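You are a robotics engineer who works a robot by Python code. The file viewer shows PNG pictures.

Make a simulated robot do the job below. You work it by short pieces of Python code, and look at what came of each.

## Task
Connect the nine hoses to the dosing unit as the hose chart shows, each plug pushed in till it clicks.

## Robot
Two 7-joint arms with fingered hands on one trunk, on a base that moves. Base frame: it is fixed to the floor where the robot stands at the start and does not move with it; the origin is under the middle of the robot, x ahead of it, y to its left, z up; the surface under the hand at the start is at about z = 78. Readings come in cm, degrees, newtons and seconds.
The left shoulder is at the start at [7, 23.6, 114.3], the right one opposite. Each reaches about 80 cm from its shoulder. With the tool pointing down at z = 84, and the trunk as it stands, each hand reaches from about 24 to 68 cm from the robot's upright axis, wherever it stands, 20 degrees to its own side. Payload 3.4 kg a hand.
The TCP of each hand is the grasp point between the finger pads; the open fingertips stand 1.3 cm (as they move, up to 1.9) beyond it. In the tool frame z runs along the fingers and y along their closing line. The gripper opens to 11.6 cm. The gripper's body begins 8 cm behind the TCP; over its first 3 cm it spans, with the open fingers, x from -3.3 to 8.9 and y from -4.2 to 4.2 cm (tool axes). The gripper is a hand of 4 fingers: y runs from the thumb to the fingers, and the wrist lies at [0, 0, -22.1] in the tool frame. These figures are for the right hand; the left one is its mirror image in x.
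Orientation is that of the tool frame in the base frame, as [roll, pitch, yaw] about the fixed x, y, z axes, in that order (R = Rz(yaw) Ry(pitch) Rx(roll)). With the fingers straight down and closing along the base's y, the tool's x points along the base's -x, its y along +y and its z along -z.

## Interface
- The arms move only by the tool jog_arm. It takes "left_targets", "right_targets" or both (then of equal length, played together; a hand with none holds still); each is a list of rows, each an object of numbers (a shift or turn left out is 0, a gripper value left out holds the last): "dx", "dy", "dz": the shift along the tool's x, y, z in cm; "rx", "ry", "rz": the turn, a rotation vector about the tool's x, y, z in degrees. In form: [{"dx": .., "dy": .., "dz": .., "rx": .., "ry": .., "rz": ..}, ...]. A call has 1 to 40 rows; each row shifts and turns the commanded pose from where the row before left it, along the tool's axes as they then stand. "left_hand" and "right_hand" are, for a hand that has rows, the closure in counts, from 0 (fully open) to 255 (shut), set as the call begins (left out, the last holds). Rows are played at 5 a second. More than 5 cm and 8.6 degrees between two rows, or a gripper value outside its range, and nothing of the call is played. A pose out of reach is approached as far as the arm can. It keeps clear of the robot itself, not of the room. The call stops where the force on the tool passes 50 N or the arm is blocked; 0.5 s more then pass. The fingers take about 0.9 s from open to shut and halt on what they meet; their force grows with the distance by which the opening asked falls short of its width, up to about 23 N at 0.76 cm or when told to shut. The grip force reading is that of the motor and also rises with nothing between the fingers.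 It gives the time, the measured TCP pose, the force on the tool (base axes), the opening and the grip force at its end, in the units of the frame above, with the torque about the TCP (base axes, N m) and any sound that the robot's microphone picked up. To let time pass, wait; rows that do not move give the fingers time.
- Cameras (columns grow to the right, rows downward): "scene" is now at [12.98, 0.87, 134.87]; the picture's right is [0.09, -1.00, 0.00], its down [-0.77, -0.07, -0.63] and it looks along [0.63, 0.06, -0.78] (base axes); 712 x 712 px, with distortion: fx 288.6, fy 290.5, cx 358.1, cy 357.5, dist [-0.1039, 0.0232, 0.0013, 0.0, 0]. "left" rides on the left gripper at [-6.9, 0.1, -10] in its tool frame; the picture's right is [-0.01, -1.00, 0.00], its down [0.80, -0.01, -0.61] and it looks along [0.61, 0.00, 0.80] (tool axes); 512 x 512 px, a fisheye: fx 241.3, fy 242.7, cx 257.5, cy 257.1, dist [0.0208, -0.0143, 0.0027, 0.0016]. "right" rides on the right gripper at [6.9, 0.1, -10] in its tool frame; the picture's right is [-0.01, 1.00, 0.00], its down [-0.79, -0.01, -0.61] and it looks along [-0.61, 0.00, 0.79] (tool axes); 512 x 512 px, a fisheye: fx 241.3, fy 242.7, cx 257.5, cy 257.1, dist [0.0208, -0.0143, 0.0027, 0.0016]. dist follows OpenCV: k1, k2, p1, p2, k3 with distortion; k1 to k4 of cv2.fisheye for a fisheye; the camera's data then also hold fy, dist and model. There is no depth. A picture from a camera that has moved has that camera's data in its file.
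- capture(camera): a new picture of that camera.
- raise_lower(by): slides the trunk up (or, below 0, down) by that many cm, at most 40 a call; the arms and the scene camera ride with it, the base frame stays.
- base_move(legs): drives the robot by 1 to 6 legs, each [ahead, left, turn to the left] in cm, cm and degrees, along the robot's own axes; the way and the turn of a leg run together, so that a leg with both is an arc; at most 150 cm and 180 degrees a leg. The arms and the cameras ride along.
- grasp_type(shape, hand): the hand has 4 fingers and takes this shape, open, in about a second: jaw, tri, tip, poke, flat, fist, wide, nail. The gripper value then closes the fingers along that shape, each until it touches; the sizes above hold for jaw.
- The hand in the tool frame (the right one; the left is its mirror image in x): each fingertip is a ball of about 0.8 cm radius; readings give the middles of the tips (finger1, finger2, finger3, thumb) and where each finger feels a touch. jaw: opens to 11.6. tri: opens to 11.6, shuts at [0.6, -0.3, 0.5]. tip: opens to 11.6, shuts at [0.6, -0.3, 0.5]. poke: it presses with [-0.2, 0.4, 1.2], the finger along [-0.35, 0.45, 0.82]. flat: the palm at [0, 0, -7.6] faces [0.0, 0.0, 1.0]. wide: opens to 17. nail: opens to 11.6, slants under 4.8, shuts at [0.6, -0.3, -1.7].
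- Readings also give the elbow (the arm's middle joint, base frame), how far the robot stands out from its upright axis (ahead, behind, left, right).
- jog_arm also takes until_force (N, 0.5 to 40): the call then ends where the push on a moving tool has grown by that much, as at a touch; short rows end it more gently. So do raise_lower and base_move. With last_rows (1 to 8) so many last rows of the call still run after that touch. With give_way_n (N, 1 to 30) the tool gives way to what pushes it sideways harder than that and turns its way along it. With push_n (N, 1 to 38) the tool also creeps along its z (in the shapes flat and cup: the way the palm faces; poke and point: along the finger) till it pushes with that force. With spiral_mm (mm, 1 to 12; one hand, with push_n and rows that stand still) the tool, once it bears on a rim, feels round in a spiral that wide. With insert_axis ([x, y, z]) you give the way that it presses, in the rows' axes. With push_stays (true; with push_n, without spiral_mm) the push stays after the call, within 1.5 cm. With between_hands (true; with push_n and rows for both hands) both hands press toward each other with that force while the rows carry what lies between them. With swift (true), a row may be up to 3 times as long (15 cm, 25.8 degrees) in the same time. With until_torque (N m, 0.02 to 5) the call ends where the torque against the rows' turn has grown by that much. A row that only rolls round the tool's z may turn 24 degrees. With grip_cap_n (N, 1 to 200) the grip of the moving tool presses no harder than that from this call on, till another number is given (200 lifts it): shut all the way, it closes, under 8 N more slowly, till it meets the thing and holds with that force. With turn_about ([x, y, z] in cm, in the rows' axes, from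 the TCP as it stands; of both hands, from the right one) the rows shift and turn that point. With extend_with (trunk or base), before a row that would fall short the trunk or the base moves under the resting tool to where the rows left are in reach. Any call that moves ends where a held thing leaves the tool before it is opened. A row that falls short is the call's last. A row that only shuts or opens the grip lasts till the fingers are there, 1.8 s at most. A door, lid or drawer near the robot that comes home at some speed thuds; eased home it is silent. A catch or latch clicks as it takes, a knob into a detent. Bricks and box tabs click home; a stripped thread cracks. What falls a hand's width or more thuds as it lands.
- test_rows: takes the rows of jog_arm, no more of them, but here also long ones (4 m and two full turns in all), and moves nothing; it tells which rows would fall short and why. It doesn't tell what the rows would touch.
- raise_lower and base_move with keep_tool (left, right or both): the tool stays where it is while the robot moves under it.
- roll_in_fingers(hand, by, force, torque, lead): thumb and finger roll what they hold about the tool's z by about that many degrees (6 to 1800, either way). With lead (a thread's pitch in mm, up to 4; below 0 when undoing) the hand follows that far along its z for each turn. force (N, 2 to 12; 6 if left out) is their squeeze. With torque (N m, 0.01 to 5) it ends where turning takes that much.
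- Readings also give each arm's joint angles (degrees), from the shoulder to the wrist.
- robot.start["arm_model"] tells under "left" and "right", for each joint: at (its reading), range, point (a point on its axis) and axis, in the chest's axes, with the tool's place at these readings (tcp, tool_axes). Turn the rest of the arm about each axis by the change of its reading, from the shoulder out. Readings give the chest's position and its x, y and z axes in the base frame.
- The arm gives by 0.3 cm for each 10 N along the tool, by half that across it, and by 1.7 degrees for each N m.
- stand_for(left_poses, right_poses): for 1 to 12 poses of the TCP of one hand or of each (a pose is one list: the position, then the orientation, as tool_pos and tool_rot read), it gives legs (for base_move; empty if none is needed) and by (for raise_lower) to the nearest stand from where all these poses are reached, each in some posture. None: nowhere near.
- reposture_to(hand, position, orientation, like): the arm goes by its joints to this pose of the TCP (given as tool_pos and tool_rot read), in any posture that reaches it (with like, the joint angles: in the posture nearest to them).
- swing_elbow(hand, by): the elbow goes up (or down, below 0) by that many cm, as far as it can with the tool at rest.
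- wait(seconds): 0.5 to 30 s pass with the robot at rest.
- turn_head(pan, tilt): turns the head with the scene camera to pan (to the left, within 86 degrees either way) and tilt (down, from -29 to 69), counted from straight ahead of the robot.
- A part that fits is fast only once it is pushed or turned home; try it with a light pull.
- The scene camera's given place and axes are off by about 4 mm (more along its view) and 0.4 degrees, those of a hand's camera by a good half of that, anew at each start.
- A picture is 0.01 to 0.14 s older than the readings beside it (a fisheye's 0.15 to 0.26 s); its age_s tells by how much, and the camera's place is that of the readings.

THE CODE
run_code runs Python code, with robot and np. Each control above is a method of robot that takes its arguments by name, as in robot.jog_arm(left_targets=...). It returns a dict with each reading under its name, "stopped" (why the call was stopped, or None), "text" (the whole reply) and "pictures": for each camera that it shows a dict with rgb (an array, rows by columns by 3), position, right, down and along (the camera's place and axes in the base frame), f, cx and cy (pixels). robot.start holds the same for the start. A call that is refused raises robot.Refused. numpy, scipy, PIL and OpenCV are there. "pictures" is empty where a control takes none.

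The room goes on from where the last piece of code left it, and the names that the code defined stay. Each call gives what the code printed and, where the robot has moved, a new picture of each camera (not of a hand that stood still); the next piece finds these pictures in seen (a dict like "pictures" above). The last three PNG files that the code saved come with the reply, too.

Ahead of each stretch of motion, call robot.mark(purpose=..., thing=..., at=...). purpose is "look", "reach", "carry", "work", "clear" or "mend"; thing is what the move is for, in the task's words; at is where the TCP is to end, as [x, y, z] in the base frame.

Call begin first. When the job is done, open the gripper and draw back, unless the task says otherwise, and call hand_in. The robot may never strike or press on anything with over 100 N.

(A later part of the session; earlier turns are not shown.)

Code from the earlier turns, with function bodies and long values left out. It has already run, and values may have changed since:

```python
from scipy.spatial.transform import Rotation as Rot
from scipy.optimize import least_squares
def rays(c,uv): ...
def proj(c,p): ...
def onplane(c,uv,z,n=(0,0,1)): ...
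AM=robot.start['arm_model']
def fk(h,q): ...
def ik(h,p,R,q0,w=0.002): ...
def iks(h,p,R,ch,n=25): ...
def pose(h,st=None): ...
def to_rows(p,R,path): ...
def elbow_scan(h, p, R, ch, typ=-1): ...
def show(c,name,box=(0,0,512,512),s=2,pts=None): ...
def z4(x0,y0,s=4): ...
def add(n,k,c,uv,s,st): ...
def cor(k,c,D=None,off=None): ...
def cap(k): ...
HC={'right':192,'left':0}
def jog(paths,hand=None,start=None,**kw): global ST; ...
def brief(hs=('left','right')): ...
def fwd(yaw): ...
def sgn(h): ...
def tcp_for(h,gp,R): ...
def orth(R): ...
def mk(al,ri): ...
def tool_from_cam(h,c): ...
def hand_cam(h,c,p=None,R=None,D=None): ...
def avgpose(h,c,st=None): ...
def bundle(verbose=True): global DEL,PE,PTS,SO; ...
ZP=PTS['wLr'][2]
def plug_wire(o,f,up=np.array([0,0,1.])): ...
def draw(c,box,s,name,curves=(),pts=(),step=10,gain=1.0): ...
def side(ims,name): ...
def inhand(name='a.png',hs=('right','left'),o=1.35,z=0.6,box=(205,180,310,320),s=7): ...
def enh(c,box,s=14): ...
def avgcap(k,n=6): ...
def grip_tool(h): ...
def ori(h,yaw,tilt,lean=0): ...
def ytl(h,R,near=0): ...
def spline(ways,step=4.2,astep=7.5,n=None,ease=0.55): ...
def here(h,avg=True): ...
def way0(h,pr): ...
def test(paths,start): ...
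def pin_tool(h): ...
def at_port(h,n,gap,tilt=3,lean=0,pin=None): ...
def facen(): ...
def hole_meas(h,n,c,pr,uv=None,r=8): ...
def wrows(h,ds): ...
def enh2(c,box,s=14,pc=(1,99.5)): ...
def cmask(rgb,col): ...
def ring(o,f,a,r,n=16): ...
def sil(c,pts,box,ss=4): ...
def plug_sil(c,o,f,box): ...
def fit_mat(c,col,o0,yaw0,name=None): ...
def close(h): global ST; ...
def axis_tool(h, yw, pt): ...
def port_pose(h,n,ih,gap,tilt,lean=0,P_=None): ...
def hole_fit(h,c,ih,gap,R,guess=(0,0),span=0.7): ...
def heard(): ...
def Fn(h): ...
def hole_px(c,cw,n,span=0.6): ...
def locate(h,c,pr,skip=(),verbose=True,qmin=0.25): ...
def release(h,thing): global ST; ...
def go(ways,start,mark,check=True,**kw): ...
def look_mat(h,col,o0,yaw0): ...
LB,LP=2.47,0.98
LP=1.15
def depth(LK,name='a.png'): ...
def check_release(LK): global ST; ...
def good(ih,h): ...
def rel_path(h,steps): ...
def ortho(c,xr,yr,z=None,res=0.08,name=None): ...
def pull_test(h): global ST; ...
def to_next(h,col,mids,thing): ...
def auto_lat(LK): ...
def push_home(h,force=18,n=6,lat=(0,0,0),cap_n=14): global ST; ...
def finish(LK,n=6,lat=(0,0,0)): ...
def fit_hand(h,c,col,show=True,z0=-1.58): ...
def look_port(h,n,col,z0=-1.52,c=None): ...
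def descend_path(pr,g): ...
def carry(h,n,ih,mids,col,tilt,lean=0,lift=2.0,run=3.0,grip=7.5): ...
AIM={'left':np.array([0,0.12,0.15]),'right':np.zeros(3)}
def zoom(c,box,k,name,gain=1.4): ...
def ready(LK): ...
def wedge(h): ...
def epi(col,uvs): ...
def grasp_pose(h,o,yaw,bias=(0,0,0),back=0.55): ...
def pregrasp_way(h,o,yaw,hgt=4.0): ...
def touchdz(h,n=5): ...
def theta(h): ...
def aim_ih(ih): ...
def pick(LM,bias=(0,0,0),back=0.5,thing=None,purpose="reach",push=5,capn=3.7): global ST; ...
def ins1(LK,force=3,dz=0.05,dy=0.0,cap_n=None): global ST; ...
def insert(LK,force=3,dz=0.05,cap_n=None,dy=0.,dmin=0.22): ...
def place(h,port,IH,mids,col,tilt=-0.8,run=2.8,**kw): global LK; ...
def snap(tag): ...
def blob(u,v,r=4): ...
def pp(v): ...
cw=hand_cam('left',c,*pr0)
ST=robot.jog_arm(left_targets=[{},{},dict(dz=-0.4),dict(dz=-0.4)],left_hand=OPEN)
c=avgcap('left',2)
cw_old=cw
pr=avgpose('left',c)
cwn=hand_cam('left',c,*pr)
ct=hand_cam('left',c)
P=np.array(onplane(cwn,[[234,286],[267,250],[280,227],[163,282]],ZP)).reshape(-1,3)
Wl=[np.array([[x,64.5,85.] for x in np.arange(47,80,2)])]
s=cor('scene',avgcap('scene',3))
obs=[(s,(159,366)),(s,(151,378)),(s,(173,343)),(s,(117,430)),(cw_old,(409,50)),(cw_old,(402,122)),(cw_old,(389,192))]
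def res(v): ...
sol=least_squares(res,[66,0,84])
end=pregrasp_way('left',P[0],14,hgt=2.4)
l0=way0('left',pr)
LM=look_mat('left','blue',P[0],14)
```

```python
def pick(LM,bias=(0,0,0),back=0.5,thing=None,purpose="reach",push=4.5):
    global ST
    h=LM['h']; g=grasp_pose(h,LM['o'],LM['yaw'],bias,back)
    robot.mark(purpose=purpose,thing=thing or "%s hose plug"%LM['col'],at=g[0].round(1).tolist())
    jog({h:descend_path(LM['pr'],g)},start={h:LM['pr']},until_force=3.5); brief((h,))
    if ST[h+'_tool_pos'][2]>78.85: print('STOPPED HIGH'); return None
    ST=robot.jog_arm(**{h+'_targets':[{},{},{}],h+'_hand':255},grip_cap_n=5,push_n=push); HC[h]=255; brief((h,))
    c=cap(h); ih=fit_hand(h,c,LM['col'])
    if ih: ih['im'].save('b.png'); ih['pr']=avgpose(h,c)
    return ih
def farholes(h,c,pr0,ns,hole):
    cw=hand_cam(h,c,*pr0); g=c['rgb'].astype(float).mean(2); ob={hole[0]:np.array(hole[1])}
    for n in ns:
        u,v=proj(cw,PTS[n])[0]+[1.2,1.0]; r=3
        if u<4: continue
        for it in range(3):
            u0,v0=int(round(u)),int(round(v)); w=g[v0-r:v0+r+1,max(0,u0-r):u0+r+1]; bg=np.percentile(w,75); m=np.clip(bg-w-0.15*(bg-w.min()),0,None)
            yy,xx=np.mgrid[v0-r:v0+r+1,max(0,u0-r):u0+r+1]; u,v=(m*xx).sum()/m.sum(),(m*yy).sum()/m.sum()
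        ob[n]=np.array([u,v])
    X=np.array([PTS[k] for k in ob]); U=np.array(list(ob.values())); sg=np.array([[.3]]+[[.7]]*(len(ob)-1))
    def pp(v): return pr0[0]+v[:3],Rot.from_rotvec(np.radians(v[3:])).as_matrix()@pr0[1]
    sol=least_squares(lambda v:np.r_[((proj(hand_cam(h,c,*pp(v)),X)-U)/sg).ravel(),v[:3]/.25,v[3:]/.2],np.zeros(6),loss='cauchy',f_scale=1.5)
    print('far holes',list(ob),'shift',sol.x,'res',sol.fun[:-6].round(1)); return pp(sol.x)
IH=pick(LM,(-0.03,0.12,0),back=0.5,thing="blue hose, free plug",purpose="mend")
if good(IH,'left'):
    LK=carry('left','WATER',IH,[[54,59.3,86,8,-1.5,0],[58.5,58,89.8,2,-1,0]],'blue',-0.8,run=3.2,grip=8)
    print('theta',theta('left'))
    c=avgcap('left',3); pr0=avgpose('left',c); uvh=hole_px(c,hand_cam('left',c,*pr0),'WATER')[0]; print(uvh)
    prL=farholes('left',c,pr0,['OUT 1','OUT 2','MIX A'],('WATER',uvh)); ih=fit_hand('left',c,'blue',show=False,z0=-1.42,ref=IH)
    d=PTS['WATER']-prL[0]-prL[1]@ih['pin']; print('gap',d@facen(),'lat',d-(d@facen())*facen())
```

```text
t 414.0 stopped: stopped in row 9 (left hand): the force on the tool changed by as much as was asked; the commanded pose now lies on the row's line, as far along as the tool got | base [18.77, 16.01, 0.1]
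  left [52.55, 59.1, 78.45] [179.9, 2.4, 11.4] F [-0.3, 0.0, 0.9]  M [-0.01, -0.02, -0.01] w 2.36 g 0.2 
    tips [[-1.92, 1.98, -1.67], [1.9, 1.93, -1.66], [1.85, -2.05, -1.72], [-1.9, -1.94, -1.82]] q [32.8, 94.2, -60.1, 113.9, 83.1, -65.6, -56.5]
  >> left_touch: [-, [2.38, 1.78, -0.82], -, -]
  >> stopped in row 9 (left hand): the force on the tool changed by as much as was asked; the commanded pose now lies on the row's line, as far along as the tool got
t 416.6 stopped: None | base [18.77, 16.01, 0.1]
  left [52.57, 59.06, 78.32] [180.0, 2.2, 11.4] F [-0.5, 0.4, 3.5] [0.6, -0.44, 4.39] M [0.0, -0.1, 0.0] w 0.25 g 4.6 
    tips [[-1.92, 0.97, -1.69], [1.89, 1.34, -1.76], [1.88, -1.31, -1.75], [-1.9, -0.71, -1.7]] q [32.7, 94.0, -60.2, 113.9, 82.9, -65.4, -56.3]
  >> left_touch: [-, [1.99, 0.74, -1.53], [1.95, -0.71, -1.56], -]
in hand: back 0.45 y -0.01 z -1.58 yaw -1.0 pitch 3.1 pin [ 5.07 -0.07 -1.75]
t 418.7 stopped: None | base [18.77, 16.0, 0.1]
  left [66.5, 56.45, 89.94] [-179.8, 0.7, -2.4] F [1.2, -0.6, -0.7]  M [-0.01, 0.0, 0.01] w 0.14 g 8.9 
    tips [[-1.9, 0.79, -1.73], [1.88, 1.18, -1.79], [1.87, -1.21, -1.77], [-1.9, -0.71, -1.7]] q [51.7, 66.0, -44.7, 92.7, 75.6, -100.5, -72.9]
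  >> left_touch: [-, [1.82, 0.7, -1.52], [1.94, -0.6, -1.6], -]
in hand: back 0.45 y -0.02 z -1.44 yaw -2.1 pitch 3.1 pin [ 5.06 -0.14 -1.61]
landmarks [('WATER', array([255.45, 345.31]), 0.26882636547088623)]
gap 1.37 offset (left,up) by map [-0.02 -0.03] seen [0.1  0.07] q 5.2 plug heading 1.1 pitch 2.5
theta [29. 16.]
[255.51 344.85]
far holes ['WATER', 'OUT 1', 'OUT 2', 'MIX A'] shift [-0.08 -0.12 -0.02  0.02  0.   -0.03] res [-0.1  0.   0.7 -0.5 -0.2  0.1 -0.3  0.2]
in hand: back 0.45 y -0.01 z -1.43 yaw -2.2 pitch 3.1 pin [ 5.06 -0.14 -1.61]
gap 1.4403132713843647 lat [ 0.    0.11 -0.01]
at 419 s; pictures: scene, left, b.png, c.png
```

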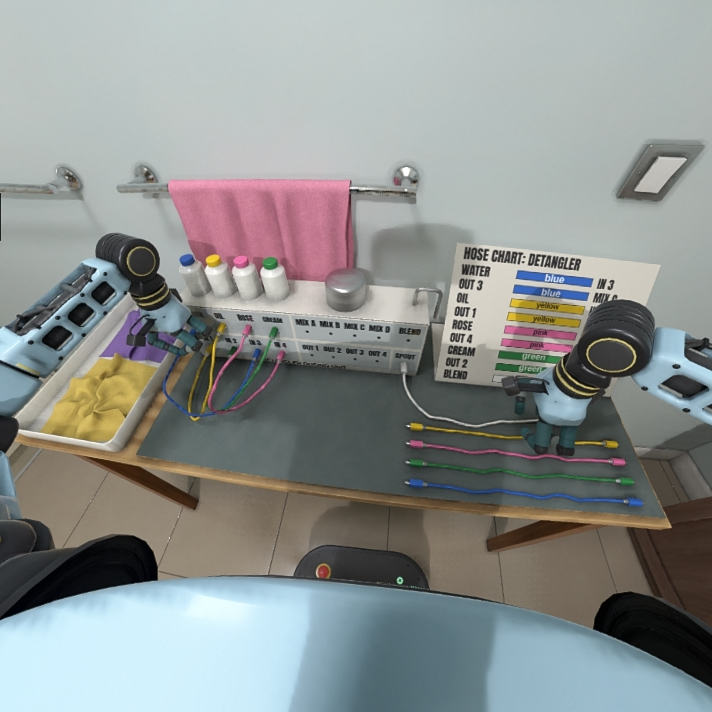

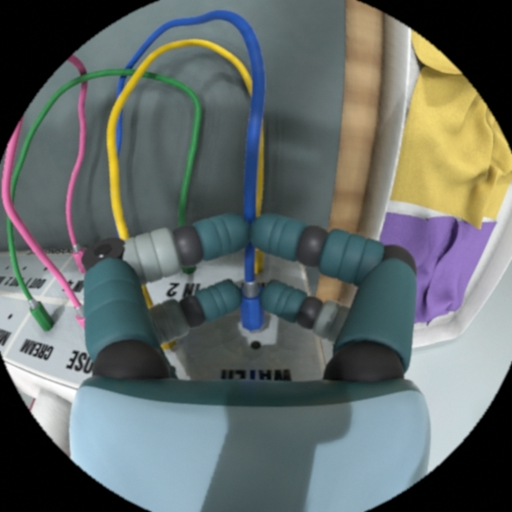

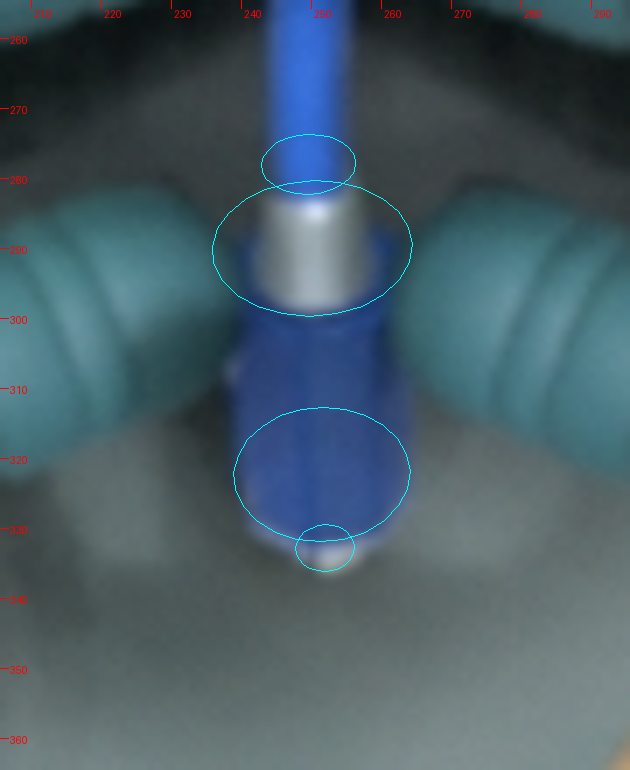

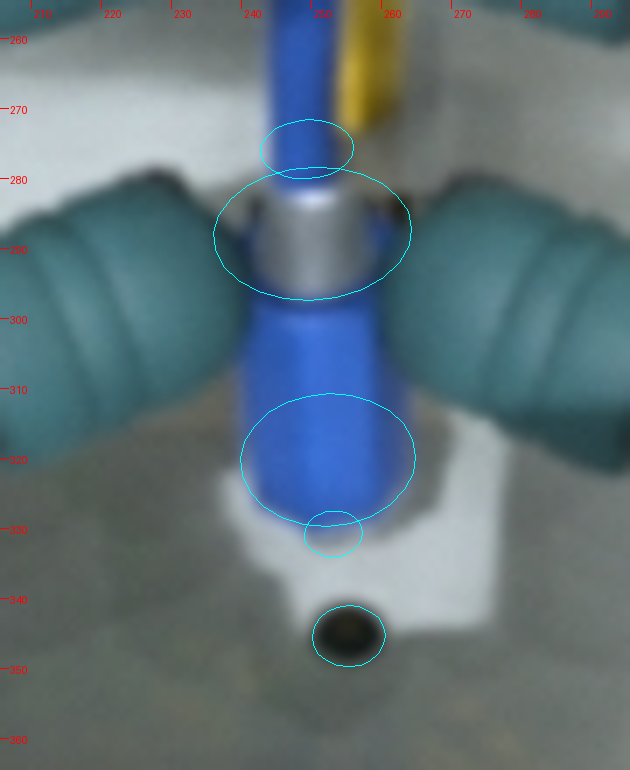

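```python
h='left'; n_=facen(); lat=np.array([0,0.11,0.0])
robot.mark(purpose="work",thing="blue hose plug into WATER",at=[69.2,56.5,90.0])
p,R=pose(h); jog({h:[(p+d,R) for d in np.cumsum([lat*0.65+n_*0.45,lat*0.35+n_*0.35],0)]}); brief((h,)); print(theta(h))
def relook(h,n,col,IH,far):
    c=avgcap(h,3); pr0=avgpose(h,c); ih=fit_hand(h,c,col,show=False,z0=-1.42,ref=IH)
    if ih is None: return
    gap0=(PTS[n]-pr0[0]-pr0[1]@ih['pin'])@facen()
    off,q,cc,circ=hole_fit(h,c,ih,gap0,pr0[1],(0,0),0.28); uvh=proj(hand_cam(h,c),cc)[0]
    prL=farholes(h,c,pr0,far,(n,uvh)); d=PTS[n]-prL[0]-prL[1]@ih['pin']; gap=d@facen(); print('gap',gap0,gap,'lat',d-gap*facen(),'q',q)
    u0=251 if h=='left' else 262
    draw(hand_cam(h,c),(u0-45,255,u0+45,365),7,'c.png',plug_wire(ih['o'],ih['f'])+[circ],gain=1.3)
    return dict(pr=prL,pr0=pr0,ih=ih,gap=gap,lat=d-gap*facen(),n=n,h=h,col=col,q=q)
LK=relook('left','WATER','blue',IH,['OUT 1','OUT 2','MIX A'])
```

```text
t 419.7 stopped: None | base [18.77, 16.0, 0.1]
  left [67.33, 56.55, 90.01] [-179.7, 0.6, -2.4] F [0.4, 0.9, 0.3]  M [0.0, -0.03, 0.0] w 0.14 g 8.3 
    tips [[-1.9, 0.79, -1.73], [1.88, 1.18, -1.79], [1.87, -1.21, -1.77], [-1.9, -0.71, -1.7]] q [52.9, 64.3, -45.0, 90.5, 74.5, -101.1, -73.7]
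  >> left_touch: [-, [1.83, 0.73, -1.57], [1.79, -0.58, -1.59], -]
[26. 16.]
in hand: back 0.45 y -0.01 z -1.43 yaw -2.1 pitch 3.0 pin [ 5.06 -0.13 -1.59]
far holes ['WATER', 'OUT 1', 'OUT 2', 'MIX A'] shift [-0.22 -0.19 -0.    0.02  0.   -0.06] res [-0.   0.   0.2 -0.3 -0.   0.1 -0.3 -0. ]
gap 0.5825377187507029 0.7958382435346623 lat [ 0.    0.05 -0.07] q 5.280192722320396
at 420 s; pictures: scene, left, c.png
```

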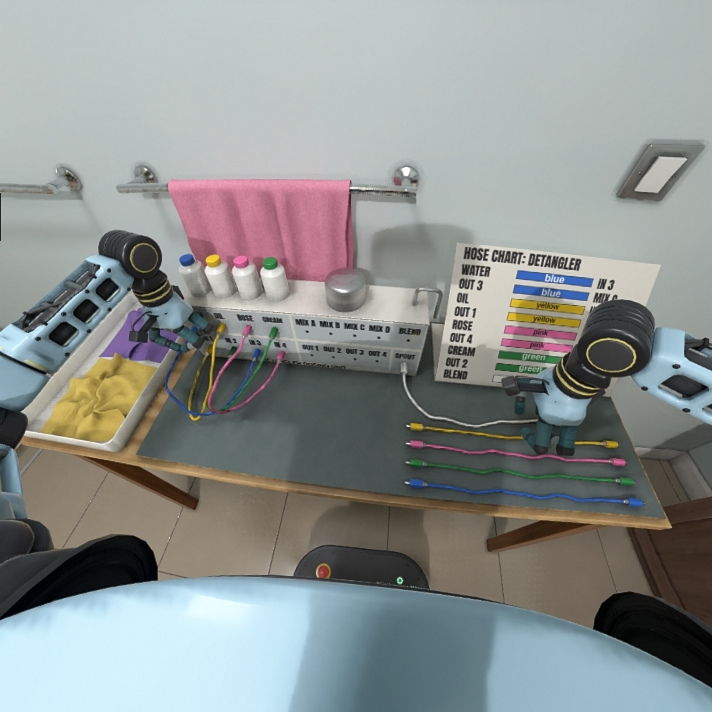

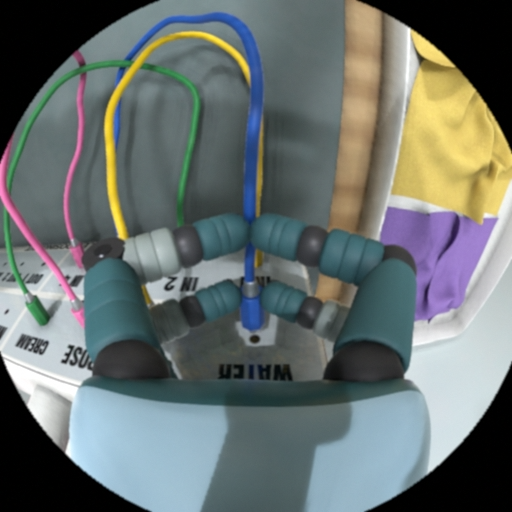

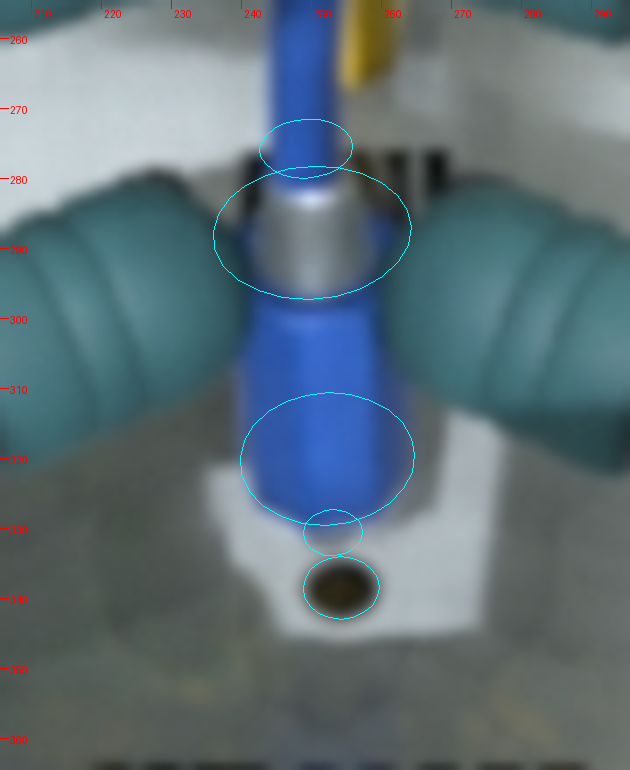

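```python
lat=np.array([0,0.05,-0.06])
p,R=pose(h); jog({h:[(p+d,R) for d in np.cumsum([lat+n_*0.35,n_*0.28,n_*0.18,n_*0.12,n_*0.11,n_*0.11],0)]},until_force=2.5); brief((h,)); print(theta(h))
c=avgcap(h,3); pr1=avgpose(h,c); ih2=fit_hand(h,c,'blue',z0=-1.43,show=False); draw(hand_cam(h,c),(206,255,296,365),7,'c.png',gain=1.6)
print('travel',(pr1[0]-LK['pr0'][0]))
```

```text
t 421.5 stopped: stopped in row 6 (left hand): the force on the tool changed by as much as was asked; the commanded pose now lies on the row's line, as far along as the tool got | base [18.77, 16.0, 0.1]
  left [68.21, 56.54, 89.95] [-179.8, 0.5, -2.4] F [0.7, -0.2, 0.0]  M [-0.04, 0.02, -0.02] w 0.14 g 7.6 
    tips [[-1.9, 0.79, -1.73], [1.88, 1.18, -1.79], [1.87, -1.21, -1.77], [-1.9, -0.71, -1.7]] q [54.2, 62.2, -45.4, 87.7, 73.1, -101.4, -74.9]
  >> left_touch: [-, [1.72, 0.64, -1.53], [1.92, -0.63, -1.53], -]
  >> stopped in row 6 (left hand): the force on the tool changed by as much as was asked; the commanded pose now lies on the row's line, as far along as the tool got
[26. 22.]
in hand: back 0.48 y -0.01 z -1.43 yaw -2.5 pitch 2.7 pin [ 5.04 -0.15 -1.58]
travel [ 0.97  0.   -0.03]
at 421 s; pictures: scene, left, c.png
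```

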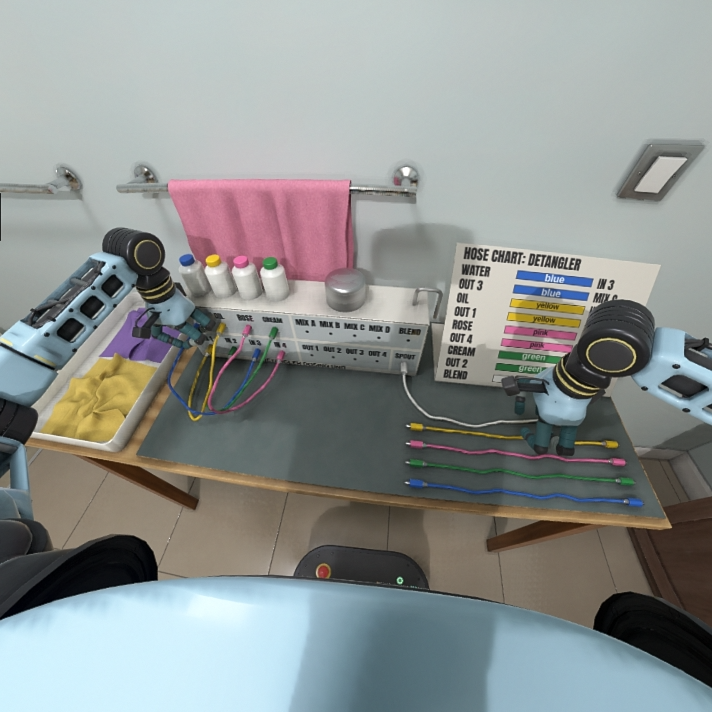

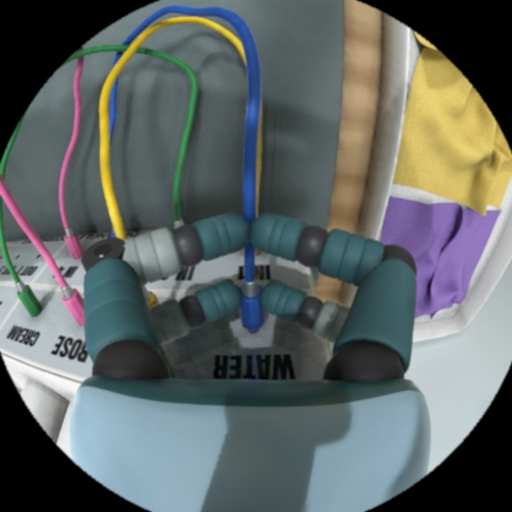

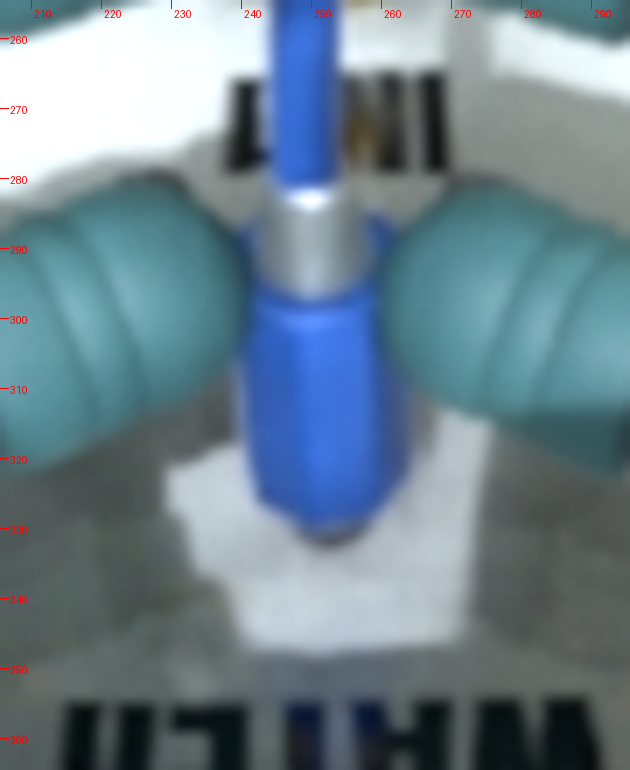

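```python
p,R=pose(h); jog({h:[(p+d,R) for d in np.cumsum([n_*0.13]*7,0)]},until_force=5,grip_cap_n=9); brief((h,)); print(theta(h))
c=avgcap(h,2); pr2=avgpose(h,c); ih2=fit_hand(h,c,'blue',z0=-1.43,show=False); draw(hand_cam(h,c),(206,255,296,365),7,'c.png',gain=1.6)
tr=(pr2[0]-LK['pr0'][0])@n_-LK['gap']; print('depth by travel',tr, 'slip',ih2 and ih2['back']-0.46)
done=False
if ih2 and tr-(ih2['back']-0.46)>0.3:
    if push_home(h,n=6): done=check_release(LK)
print(done)
```

```text
t 422.9 stopped: stopped in row 5 (left hand): the force on the tool changed by as much as was asked; the commanded pose now lies on the row's line, as far along as the tool got | base [18.77, 16.01, 0.1]
  left [68.43, 56.56, 89.88] [-179.8, 0.5, -2.4] F [-1.3, 0.4, -0.9]  M [-0.02, -0.03, -0.03] w 0.15 g 8.2 
    tips [[-1.92, 0.7, -1.67], [1.88, 1.18, -1.79], [1.87, -1.21, -1.77], [-1.9, -0.71, -1.7]] q [54.3, 61.8, -45.5, 87.2, 72.8, -101.4, -75.1]
  >> left_touch: [-, [1.96, 0.74, -1.63], [1.9, -0.64, -1.57], -]
  >> stopped in row 5 (left hand): the force on the tool changed by as much as was asked; the commanded pose now lies on the row's line, as far along as the tool got
[20. 19.]
in hand: back 0.46 y -0.02 z -1.43 yaw -1.5 pitch 3.2 pin [ 5.05 -0.1  -1.6 ]
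depth by travel 0.340706793745837 slip 0.0008103789123338201
t 424.7 stopped: None | base [18.76, 16.01, 0.1]
  left [69.14, 56.64, 89.76] [-179.8, 0.4, -2.5] F [-13.5, -0.4, 0.0]  M [-0.03, -0.2, -0.06] w 0.1 g 14.6 
    tips [[-1.92, 0.7, -1.67], [1.88, 1.18, -1.79], [1.84, -1.14, -1.75], [-1.9, -0.71, -1.7]] q [55.8, 59.6, -46.0, 84.1, 71.6, -101.7, -76.3]
  >> left_touch: [-, [1.99, 0.74, -1.61], [1.88, -0.52, -1.62], -]
  >> heard: snap
pull 0.92 force 4.2 [] [68.94, 56.59, 89.98] [4.19, 0.77, 1.6]
True
at 427 s; pictures: scene, left, c.png
```

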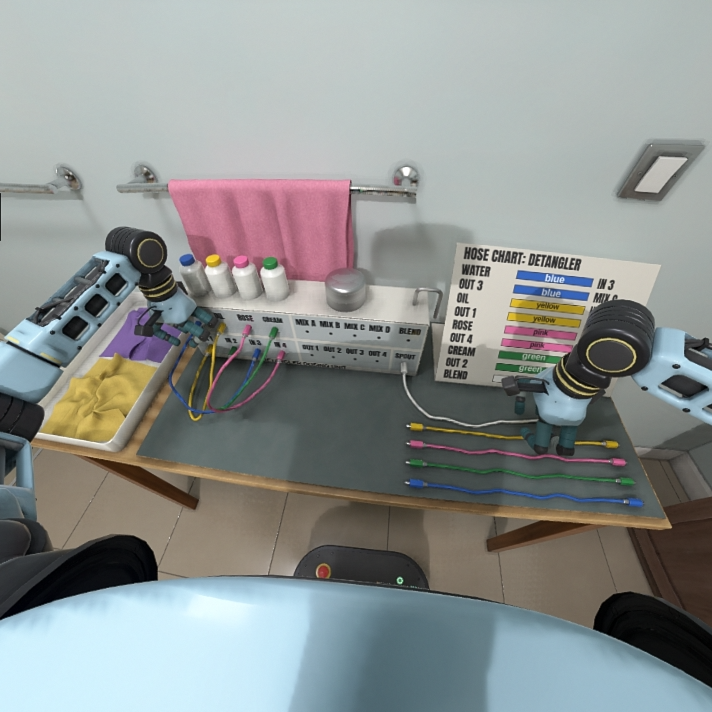

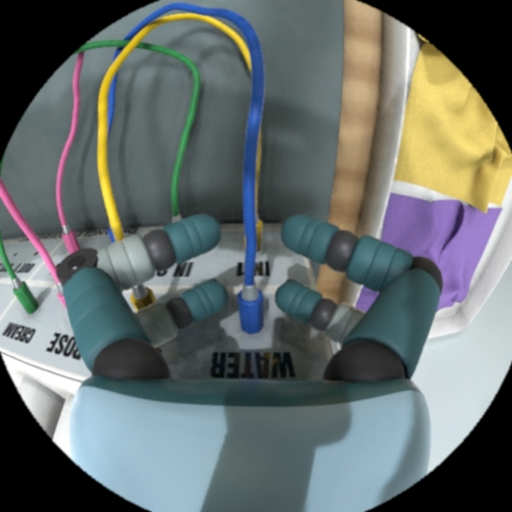

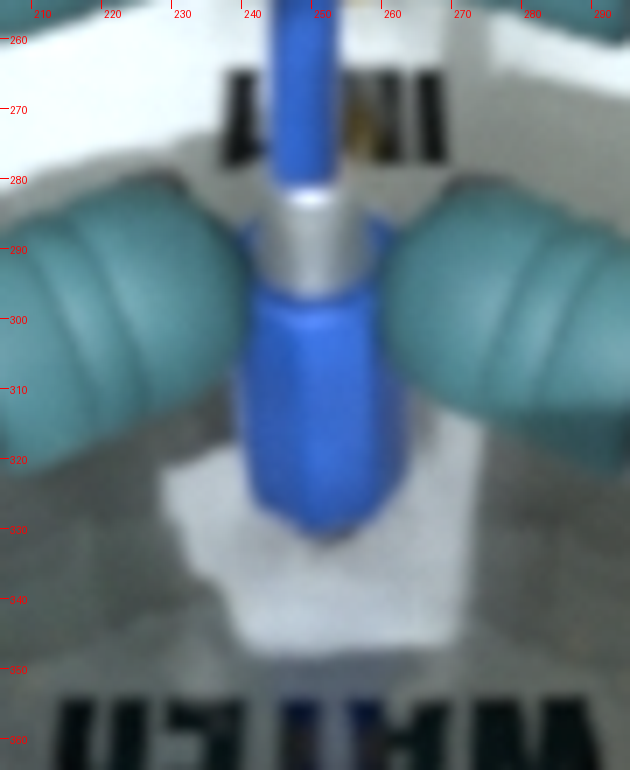

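```python
for h in ('left','right'): print(h,[j['range'] for j in robot.start['arm_model'][h]['joints']] if 'joints' in robot.start['arm_model'][h] else robot.start['arm_model'][h].keys())
def tst(h,ways):
    st=here(h); W=[way0(h,st)]+ways; rows=[]; path=[]
    for a,b in zip(W[:-1],W[1:]):
        a=np.array(a,float); b=np.array(b,float); n=max(1,int(np.ceil(max(np.linalg.norm(b[:3]-a[:3])/15,abs(b[3]-a[3])/30))))
        for k in range(1,n+1):
            v=a+(b-a)*k/n; path.append((v[:3],ori(h,*v[3:])))
    return robot.test_rows(**{h+'_targets':to_rows(*st,path)})['text'][:500]
print(tst('right',[[58.5,4.8,86,88.6,-2,0],[58.5,4.8,78.4,88.6,-2,0],[58,22,86,45,0,0],[68.5,31.3,82.2,-1.4,-1,0],[60,25,88,20,0,0],[47.3,5,78.4,88.6,-2,0],[47.5,33,96,70,0,0],[68.5,31.3,89.9,-1.4,-1,0]]))
print(tst('right',[[47.5,1,78.4,-90,-2,0],[50,15,96,-45,0,0],[68.4,26.3,89.9,-1.4,-1,0],[62,5,92,-45,0,0],[62.4,-21,78.4,-91,-2,0],[58,-5,92,-45,0,0],[68,10.4,89.9,-1.4,-1,0]]))
```

```text
left dict_keys(['at', 'range', 'point', 'axis', 'slides', 'tcp', 'tool_axes'])
right dict_keys(['at', 'range', 'point', 'axis', 'slides', 'tcp', 'tool_axes'])
right hand would fall short: row 11, 21 (row 11: joint 2 at its end (1 is at the shoulder); short by 2.0 cm and 6.0 degrees; no clear posture reaches the last pose from here; it does with the base 10.0 cm ahead and 0.0 to the left; it does with the tool turned by [10.0, -11.0, 0.0] degrees about the base axes; with extend_with the robot looks for a place from which the rows are in reach)
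right fingertips at the last pose, as now bent (base frame): [[66.6, 33.3, 91.7], [70.4, 33.2, 91.7], [70.3, 
every row is in reach
right fingertips at the last pose, as now bent (base frame): [[66.1, 12.4, 91.6], [69.9, 12.3, 91.6], [69.8, 8.3, 91.5], [66.0, 8.4, 91.6]]
at 427 s; pictures: scene
```

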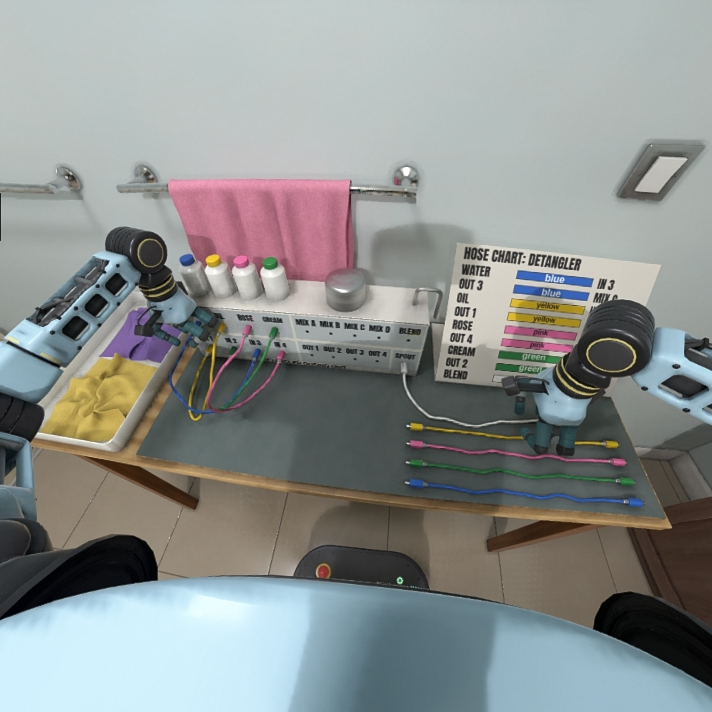

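```python
print(AM['left']['range'])
print(tst('left',[[62,45,97,0,0,0],[58,22,95,50,0,0],[58.5,4.8,82,88.6,-2,0]]))
q=np.array(ST['left_joint angles'])
for w in [[62,45,97,0,0,0],[58,22,95,50,0,0],[58.5,4.8,78.4,88.6,-2,0],[54.9,4.9,78.4,88.6,-2,0],[47.3,5,78.4,88.6,-2,0],[48,20,88,80,0,0],[68.3,21.3,82.2,-1.4,-1,0],[68.2,16.3,82.2,-1.4,-1,0],[58.5,3,78.4,-90,-2,0],[47.5,-2,78.4,-100,-2,0]]:
    q,e=ik('left',np.array(w[:3]),ori('left',*w[3:]),q); print(w,q.round(0),round(e,2))
```

```text
[[-66.0, 170.0], [-23.0, 147.0], [-147.0, 147.0], [2.0, 144.0], [-164.0, 164.0], [-115.0, 115.0], [-172.0, 172.0]]
every row is in reach
left fingertips at the last pose, as now bent (base frame): [[60.1, 2.9, 84.1], [60.2, 6.7, 83.9], [56.2, 6.8, 83.9], [56.1, 3.0, 84.1]]
[62, 45, 97, 0, 0, 0] [ 160.   13.  -82.   11.   62.  -89. -106.] 64.71
[58, 22, 95, 50, 0, 0] [161.   5. -66.  11.  69. -96. -33.] 61.14
[58.5, 4.8, 78.4, 88.6, -2, 0] [ 156.   -1.  -59.   11.   81. -103.   27.] 49.27
[54.9, 4.9, 78.4, 88.6, -2, 0] [ 157.   -1.  -57.   11.   81. -107.   28.] 48.25
[47.3, 5, 78.4, 88.6, -2, 0] [ 161.   -1.  -59.   11.   88. -113.   32.] 46.39
[48, 20, 88, 80, 0, 0] [ 164.    4.  -62.   11.   68. -111.    0.] 53.63
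[68.3, 21.3, 82.2, -1.4, -1, 0] [151.   3. -45.  11.  48. -98. -85.] 54.69
[68.2, 16.3, 82.2, -1.4, -1, 0] [151.   1. -43.  11.  49. -98. -81.] 54.79
[58.5, 3, 78.4, -90, -2, 0] [ 154.   -5.  -33.   11.   50. -106. -157.] 49.88
[47.5, -2, 78.4, -100, -2, 0] [ 159.   -8.  -22.   11.   50. -114. -157.] 47.72
at 427 s; pictures: scene
```

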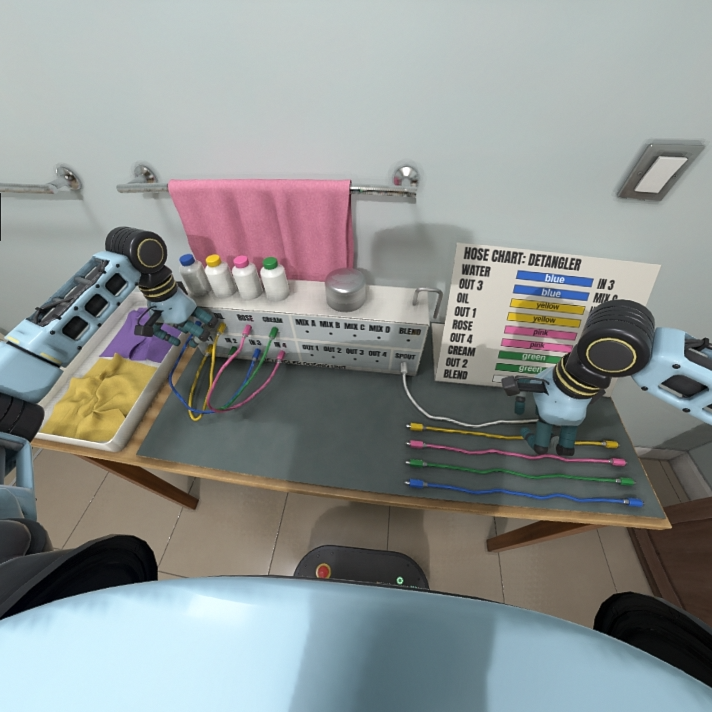

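```python
pre=[[62,45,97,0,0,0],[58,22,95,50,0,0]]
for ws in ([[54.9,4.9,78.4,88.6,-2,0],[47.3,5,78.4,88.6,-2,0],[48,30,95,75,0,0],[68.3,21.3,82.2,-1.4,-1,0],[68.2,16.3,82.2,-1.4,-1,0]],[[58.5,10,88,-45,0,0],[58.5,2,78.4,-90,-2,0],[47.5,-2,78.4,-100,-2,0],[50,10,96,-45,0,0],[68,16.3,89.9,-1.4,-1,0]]):
    print(tst('left',pre+ws)[:300])
```

```text
every row is in reach
left fingertips at the last pose, as now bent (base frame): [[66.0, 14.3, 84.2], [69.8, 14.2, 84.1], [69.9, 18.2, 84.1], [66.1, 18.3, 84.2]]
left hand would fall short: row 10, 11, 12, 13 (row 10: the arm would meet the other arm; short by 1.1 cm and 4.0 degrees; another posture of the arm reaches the last pose; with extend_with the robot looks for a place from which the rows are in reach)
left fingertips at the last pose, as now bent (b
at 427 s; pictures: scene
```

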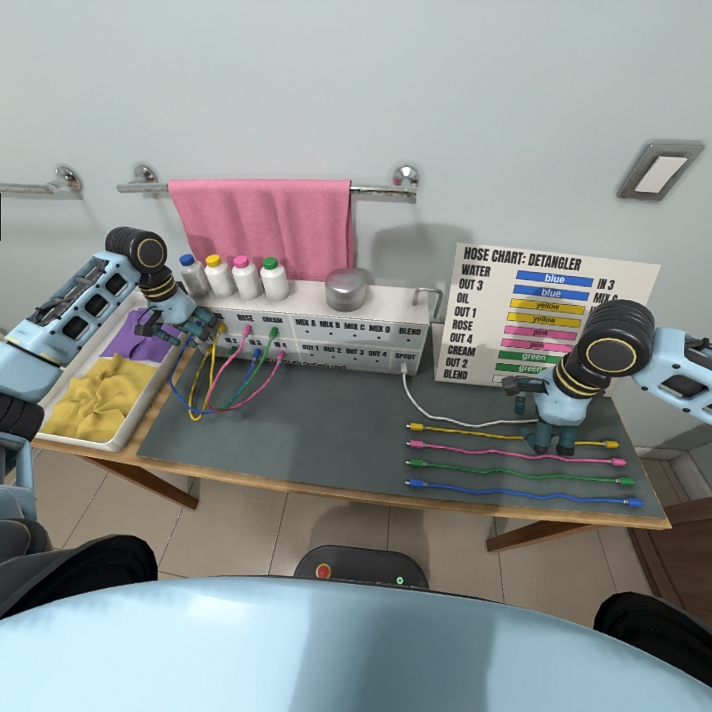

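```python
start={'left':here('left'),'right':here('right')}; l0=way0('left',start['left']); r0=way0('right',start['right'])
oY=PTS['yRl']-1.2*fwd(88.6); end=pregrasp_way('left',oY,88.6)
LW=[l0,[l0[0]-1,l0[1],l0[2]+3.2]+l0[3:],[63,48,96.5,8,0,0],[59,26,95,50,0,0],[58.4,8,87,85,-1.5,0],end]
RW=[r0,[55.5,-11.5,90.7,-90,0,0],[57.5,-16,91,-90,0,0],[60.5,-22,91,-90,0,0],[60.6,-22.3,91,-90,0,0],[60.6,-22.3,91,-90,0,0]]
go({'left':LW,'right':RW},start,dict(purpose="reach",thing="second yellow hose plug",at=[float(a) for a in np.round(end[:3],1)]))
LM=look_mat('left','yellow',oY,88.6)
```

```text
t 433.0 stopped: None | base [18.77, 16.0, 0.1]
  left [58.02, 4.59, 82.74] [179.9, 2.2, 88.3] F [-0.5, 0.0, 0.6]  M [-0.01, 0.01, -0.02] w 2.27 g 0.0 
    tips [[-1.89, 1.95, -1.71], [1.91, 1.98, -1.77], [1.86, -1.97, -1.71], [-1.9, -1.9, -1.77]] q [71.2, -2.6, -87.3, 81.1, 71.0, -88.2, 81.5]
  right [60.47, -22.4, 90.93] [179.9, 0.1, 89.9] F [0.1, 0.0, 0.8]  M [-0.01, 0.05, 0.0] w 2.41 g 0.1 
    tips [[1.93, 2.01, -1.69], [-1.93, 1.97, -1.79], [-1.91, -2.03, -1.72], [1.84, -2.0, -1.65]] q [75.2, 82.2, -76.1, 111.4, 87.7, -89.9, 29.0]
plug [58.61  6.04 80.09] 88.1 score -2.74 vs expected [ 0.12 -0.09]
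at 433 s; pictures: scene, right, left, a.png
```

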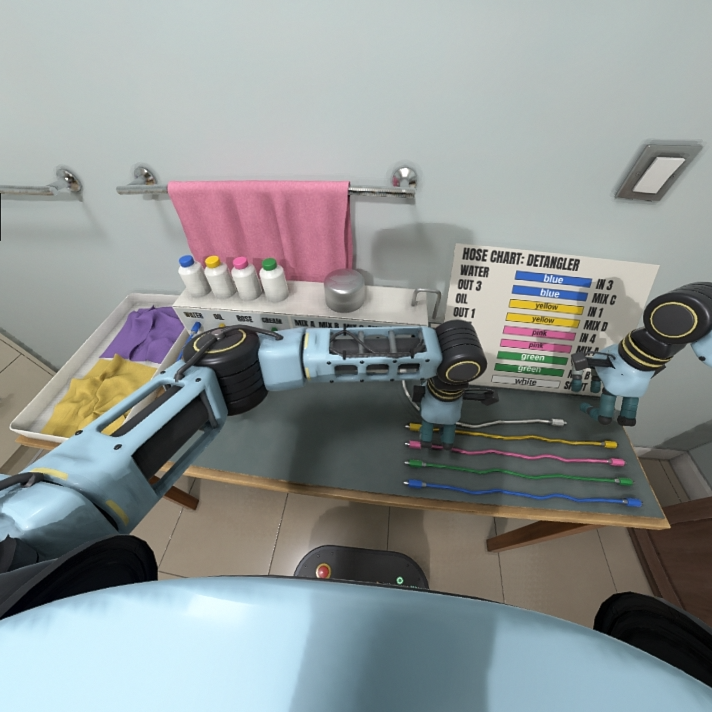

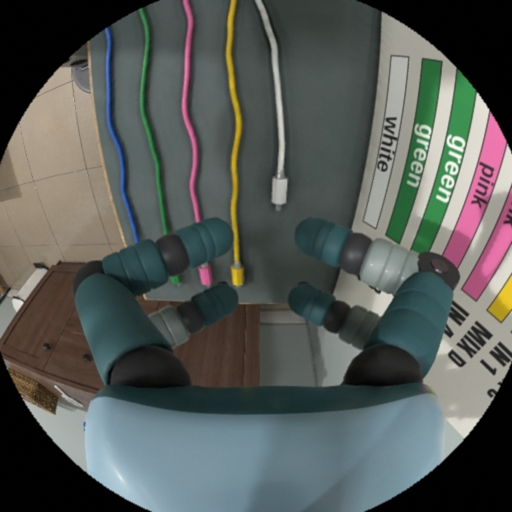

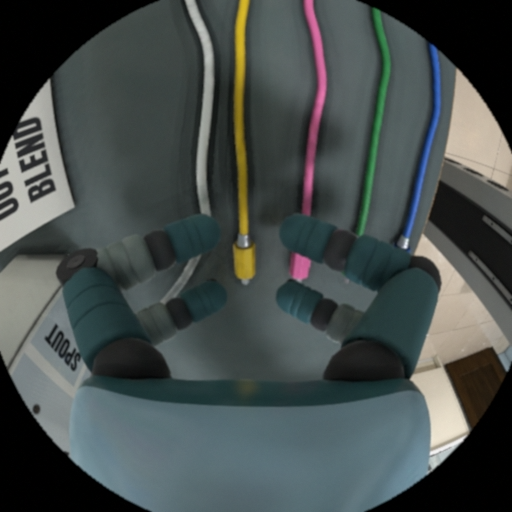

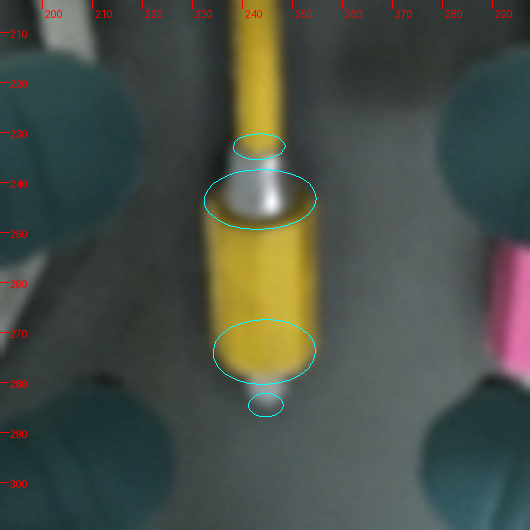

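```python
GT=-1.5
def aim_ih(ih):
    d=dict(ih); f=axis_tool(ih['h'],ih['yaw'],1.5); d['pin']=np.array([1.9*sgn(ih['h']),ih['y'],-1.45])+f*(LB+LP-ih['back']); return d
def ins1(LK,force=5,dz=0.0,dy=0.0,cap_n=None):
    global ST
    h=LK['h']; n_=facen(); lat=LK['lat']+[0,dy,dz]; gap=LK['gap']
    a=max(0.3,gap-0.45)
    ds=np.cumsum([lat*0.65+n_*a*0.48,lat*0.35+n_*a*0.52,n_*0.27,n_*0.2,n_*0.15]+[n_*0.12]*7,0)
    p,R=pose(h); path=[(p+d,R) for d in ds]
    robot.mark(purpose="work",thing="%s hose plug into %s"%(LK['col'],LK['n']),at=(LK['pr'][0]+lat+n_*(gap+1.0)).round(1).tolist())
    jog({h:path},until_force=force,**({'grip_cap_n':cap_n} if cap_n else {}))
    brief((h,)); return depth(LK)
def insert(LK,force=5,dz=0.0,cap_n=None,dy=0.,dmin=0.27):
    try: d=ins1(LK,force=force,dz=dz,cap_n=cap_n,dy=dy)
    except TypeError: print('PLUG LEFT THE PINCH'); return False
    if d<dmin: print('NOT DEEP ENOUGH'); return False
    return finish(LK,n=6,lat=auto_lat(LK))
def place(h,port,IH,mids,col,tilt=-0.2,run=2.8,grip=8.5,**kw):
    global LK
    LK=carry(h,port,IH,mids,col,tilt,run=run,grip=grip)
    if LK: print('sunk by',round(LK['ih']['z']-IH['z'],2),'theta',theta(h))
    return ready(LK) and LK['nl']>=2 and insert(LK,**kw)
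AIM['left']=np.array([0,0.1,0.05])
done=False
IH=pick(LM,(0.03,0,0),back=0.47,thing="second yellow hose plug")
if good(IH,'left'):
    done=place('left','OUT 1',IH,[[58.3,17,82.5,80,-1,0],[58,28,83.2,42,-0.5,0],[59.3,31.3,82.8,12,-0.3,0]],'yellow')
print(done)
```

```text
t 436.1 stopped: stopped in row 10 (left hand): the force on the tool changed by as much as was asked; the commanded pose now lies on the row's line, as far along as the tool got | base [18.77, 16.01, 0.1]
  left [58.72, 4.53, 78.49] [-179.8, 1.5, 88.2] F [0.5, -0.3, 1.7]  M [0.01, 0.04, -0.03] w 2.25 g 0.1 
    tips [[-1.86, 1.88, -1.69], [1.91, 1.98, -1.77], [1.88, -1.89, -1.71], [-1.9, -1.9, -1.77]] q [67.5, -4.5, -89.9, 74.9, 68.2, -84.4, 78.4]
  >> left_touch: [-, -, [1.86, -3.67, -2.15], -]
  >> stopped in row 10 (left hand): the force on the tool changed by as much as was asked; the commanded pose now lies on the row's line, as far along as the tool got
t 438.2 stopped: None | base [18.77, 16.0, 0.1]
  left [58.73, 4.51, 78.5] [-179.8, 1.5, 88.2] F [0.2, 0.2, 3.7] [0.62, 0.12, 3.32] M [0.07, 0.06, 0.0] w 0.0 g 4.9 
    tips [[-1.84, 0.81, -1.57], [1.87, 1.27, -1.82], [1.9, -1.22, -1.92], [-1.93, -0.62, -1.6]] q [67.4, -4.6, -90.0, 74.8, 68.1, -84.3, 78.4]
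  >> left_touch: [-, [1.8, 0.73, -1.66], [1.91, -0.58, -1.68], -]
in hand: back 0.65 y 0.05 z -1.59 yaw -2.7 pitch 3.0 pin [ 4.86 -0.09 -1.75]
t 444.2 stopped: None | base [18.77, 16.01, 0.1]
  left [66.21, 31.7, 81.94] [179.8, 0.5, -4.2] F [-0.1, 0.3, 0.3]  M [-0.02, 0.02, 0.02] w 0.0 g 8.6 
    tips [[-1.84, 0.81, -1.57], [1.87, 1.27, -1.82], [1.84, -1.12, -1.82], [-1.93, -0.62, -1.6]] q [76.0, 41.4, -90.2, 97.7, 78.6, -82.1, -37.1]
  >> left_touch: [-, [1.95, 0.7, -1.6], [1.93, -0.62, -1.71], -]
in hand: back 0.65 y 0.03 z -1.48 yaw -2.6 pitch 1.3 pin [ 4.87 -0.1  -1.55]
landmarks [('OUT 2', 0.46, 0.1), ('OUT 4', 0.4, 0.1)] shift [-0.07 -0.15 -0.02  0.06 -0.   -0.05]
gap 1.29 offset (left,up) by map [0.01 0.24] seen [0.01 0.26] q 4.9 plug heading -0.2 pitch 0.9
sunk by 0.11 theta [21. 12.]
t 446.7 stopped: stopped in row 10 (left hand): the force on the tool changed by as much as was asked; the commanded pose now lies on the row's line, as far along as the tool got | base [18.77, 16.0, 0.1]
  left [67.89, 31.75, 82.27] [179.8, 0.2, -4.2] F [-1.4, -0.2, 0.3]  M [-0.02, -0.06, 0.05] w 0.0 g 5.0 
    tips [[-1.84, 0.81, -1.57], [1.88, 1.16, -1.79], [1.84, -1.12, -1.82], [-1.93, -0.62, -1.6]] q [76.2, 39.3, -89.5, 93.4, 79.0, -82.3, -39.4]
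  >> left_touch: [-, [1.74, 0.71, -1.53], [1.86, -0.62, -1.51], -]
  >> stopped in row 10 (left hand): the force on the tool changed by as much as was asked; the commanded pose now lies on the row's line, as far along as the tool got
in hand: back 0.79 y 0.01 z -1.45 yaw -4.3 pitch 1.9 pin [ 4.72 -0.2  -1.54]
depth 0.28 (by travel 0.40) pin off axis [0.   0.04 0.01] landmarks 2
t 450.0 stopped: None | base [18.77, 16.0, 0.1]
  left [68.89, 31.78, 82.29] [179.8, 0.2, -4.2] F [-4.0, 0.1, 2.2]  M [-0.04, -0.11, 0.02] w 0.0 g 4.8 
    tips [[-1.9, 0.7, -1.71], [1.93, 1.03, -1.9], [1.98, -1.02, -1.87], [-1.91, -0.5, -1.67]] q [76.4, 37.7, -89.1, 89.9, 79.4, -82.5, -41.4]
  >> left_touch: [-, [1.84, 0.58, -1.33], [2.07, -0.43, -1.42], -]
in hand: back 1.86 y 0.02 z -1.46 yaw -16.1 pitch 1.5 pin [ 3.59 -0.47 -1.51]
depth 0.19 (by travel 1.46) pin off axis [0.01 0.4  0.11] landmarks 2
NO SNAP
False
at 450 s; pictures: scene, left, c.png, a.png, b.png
```

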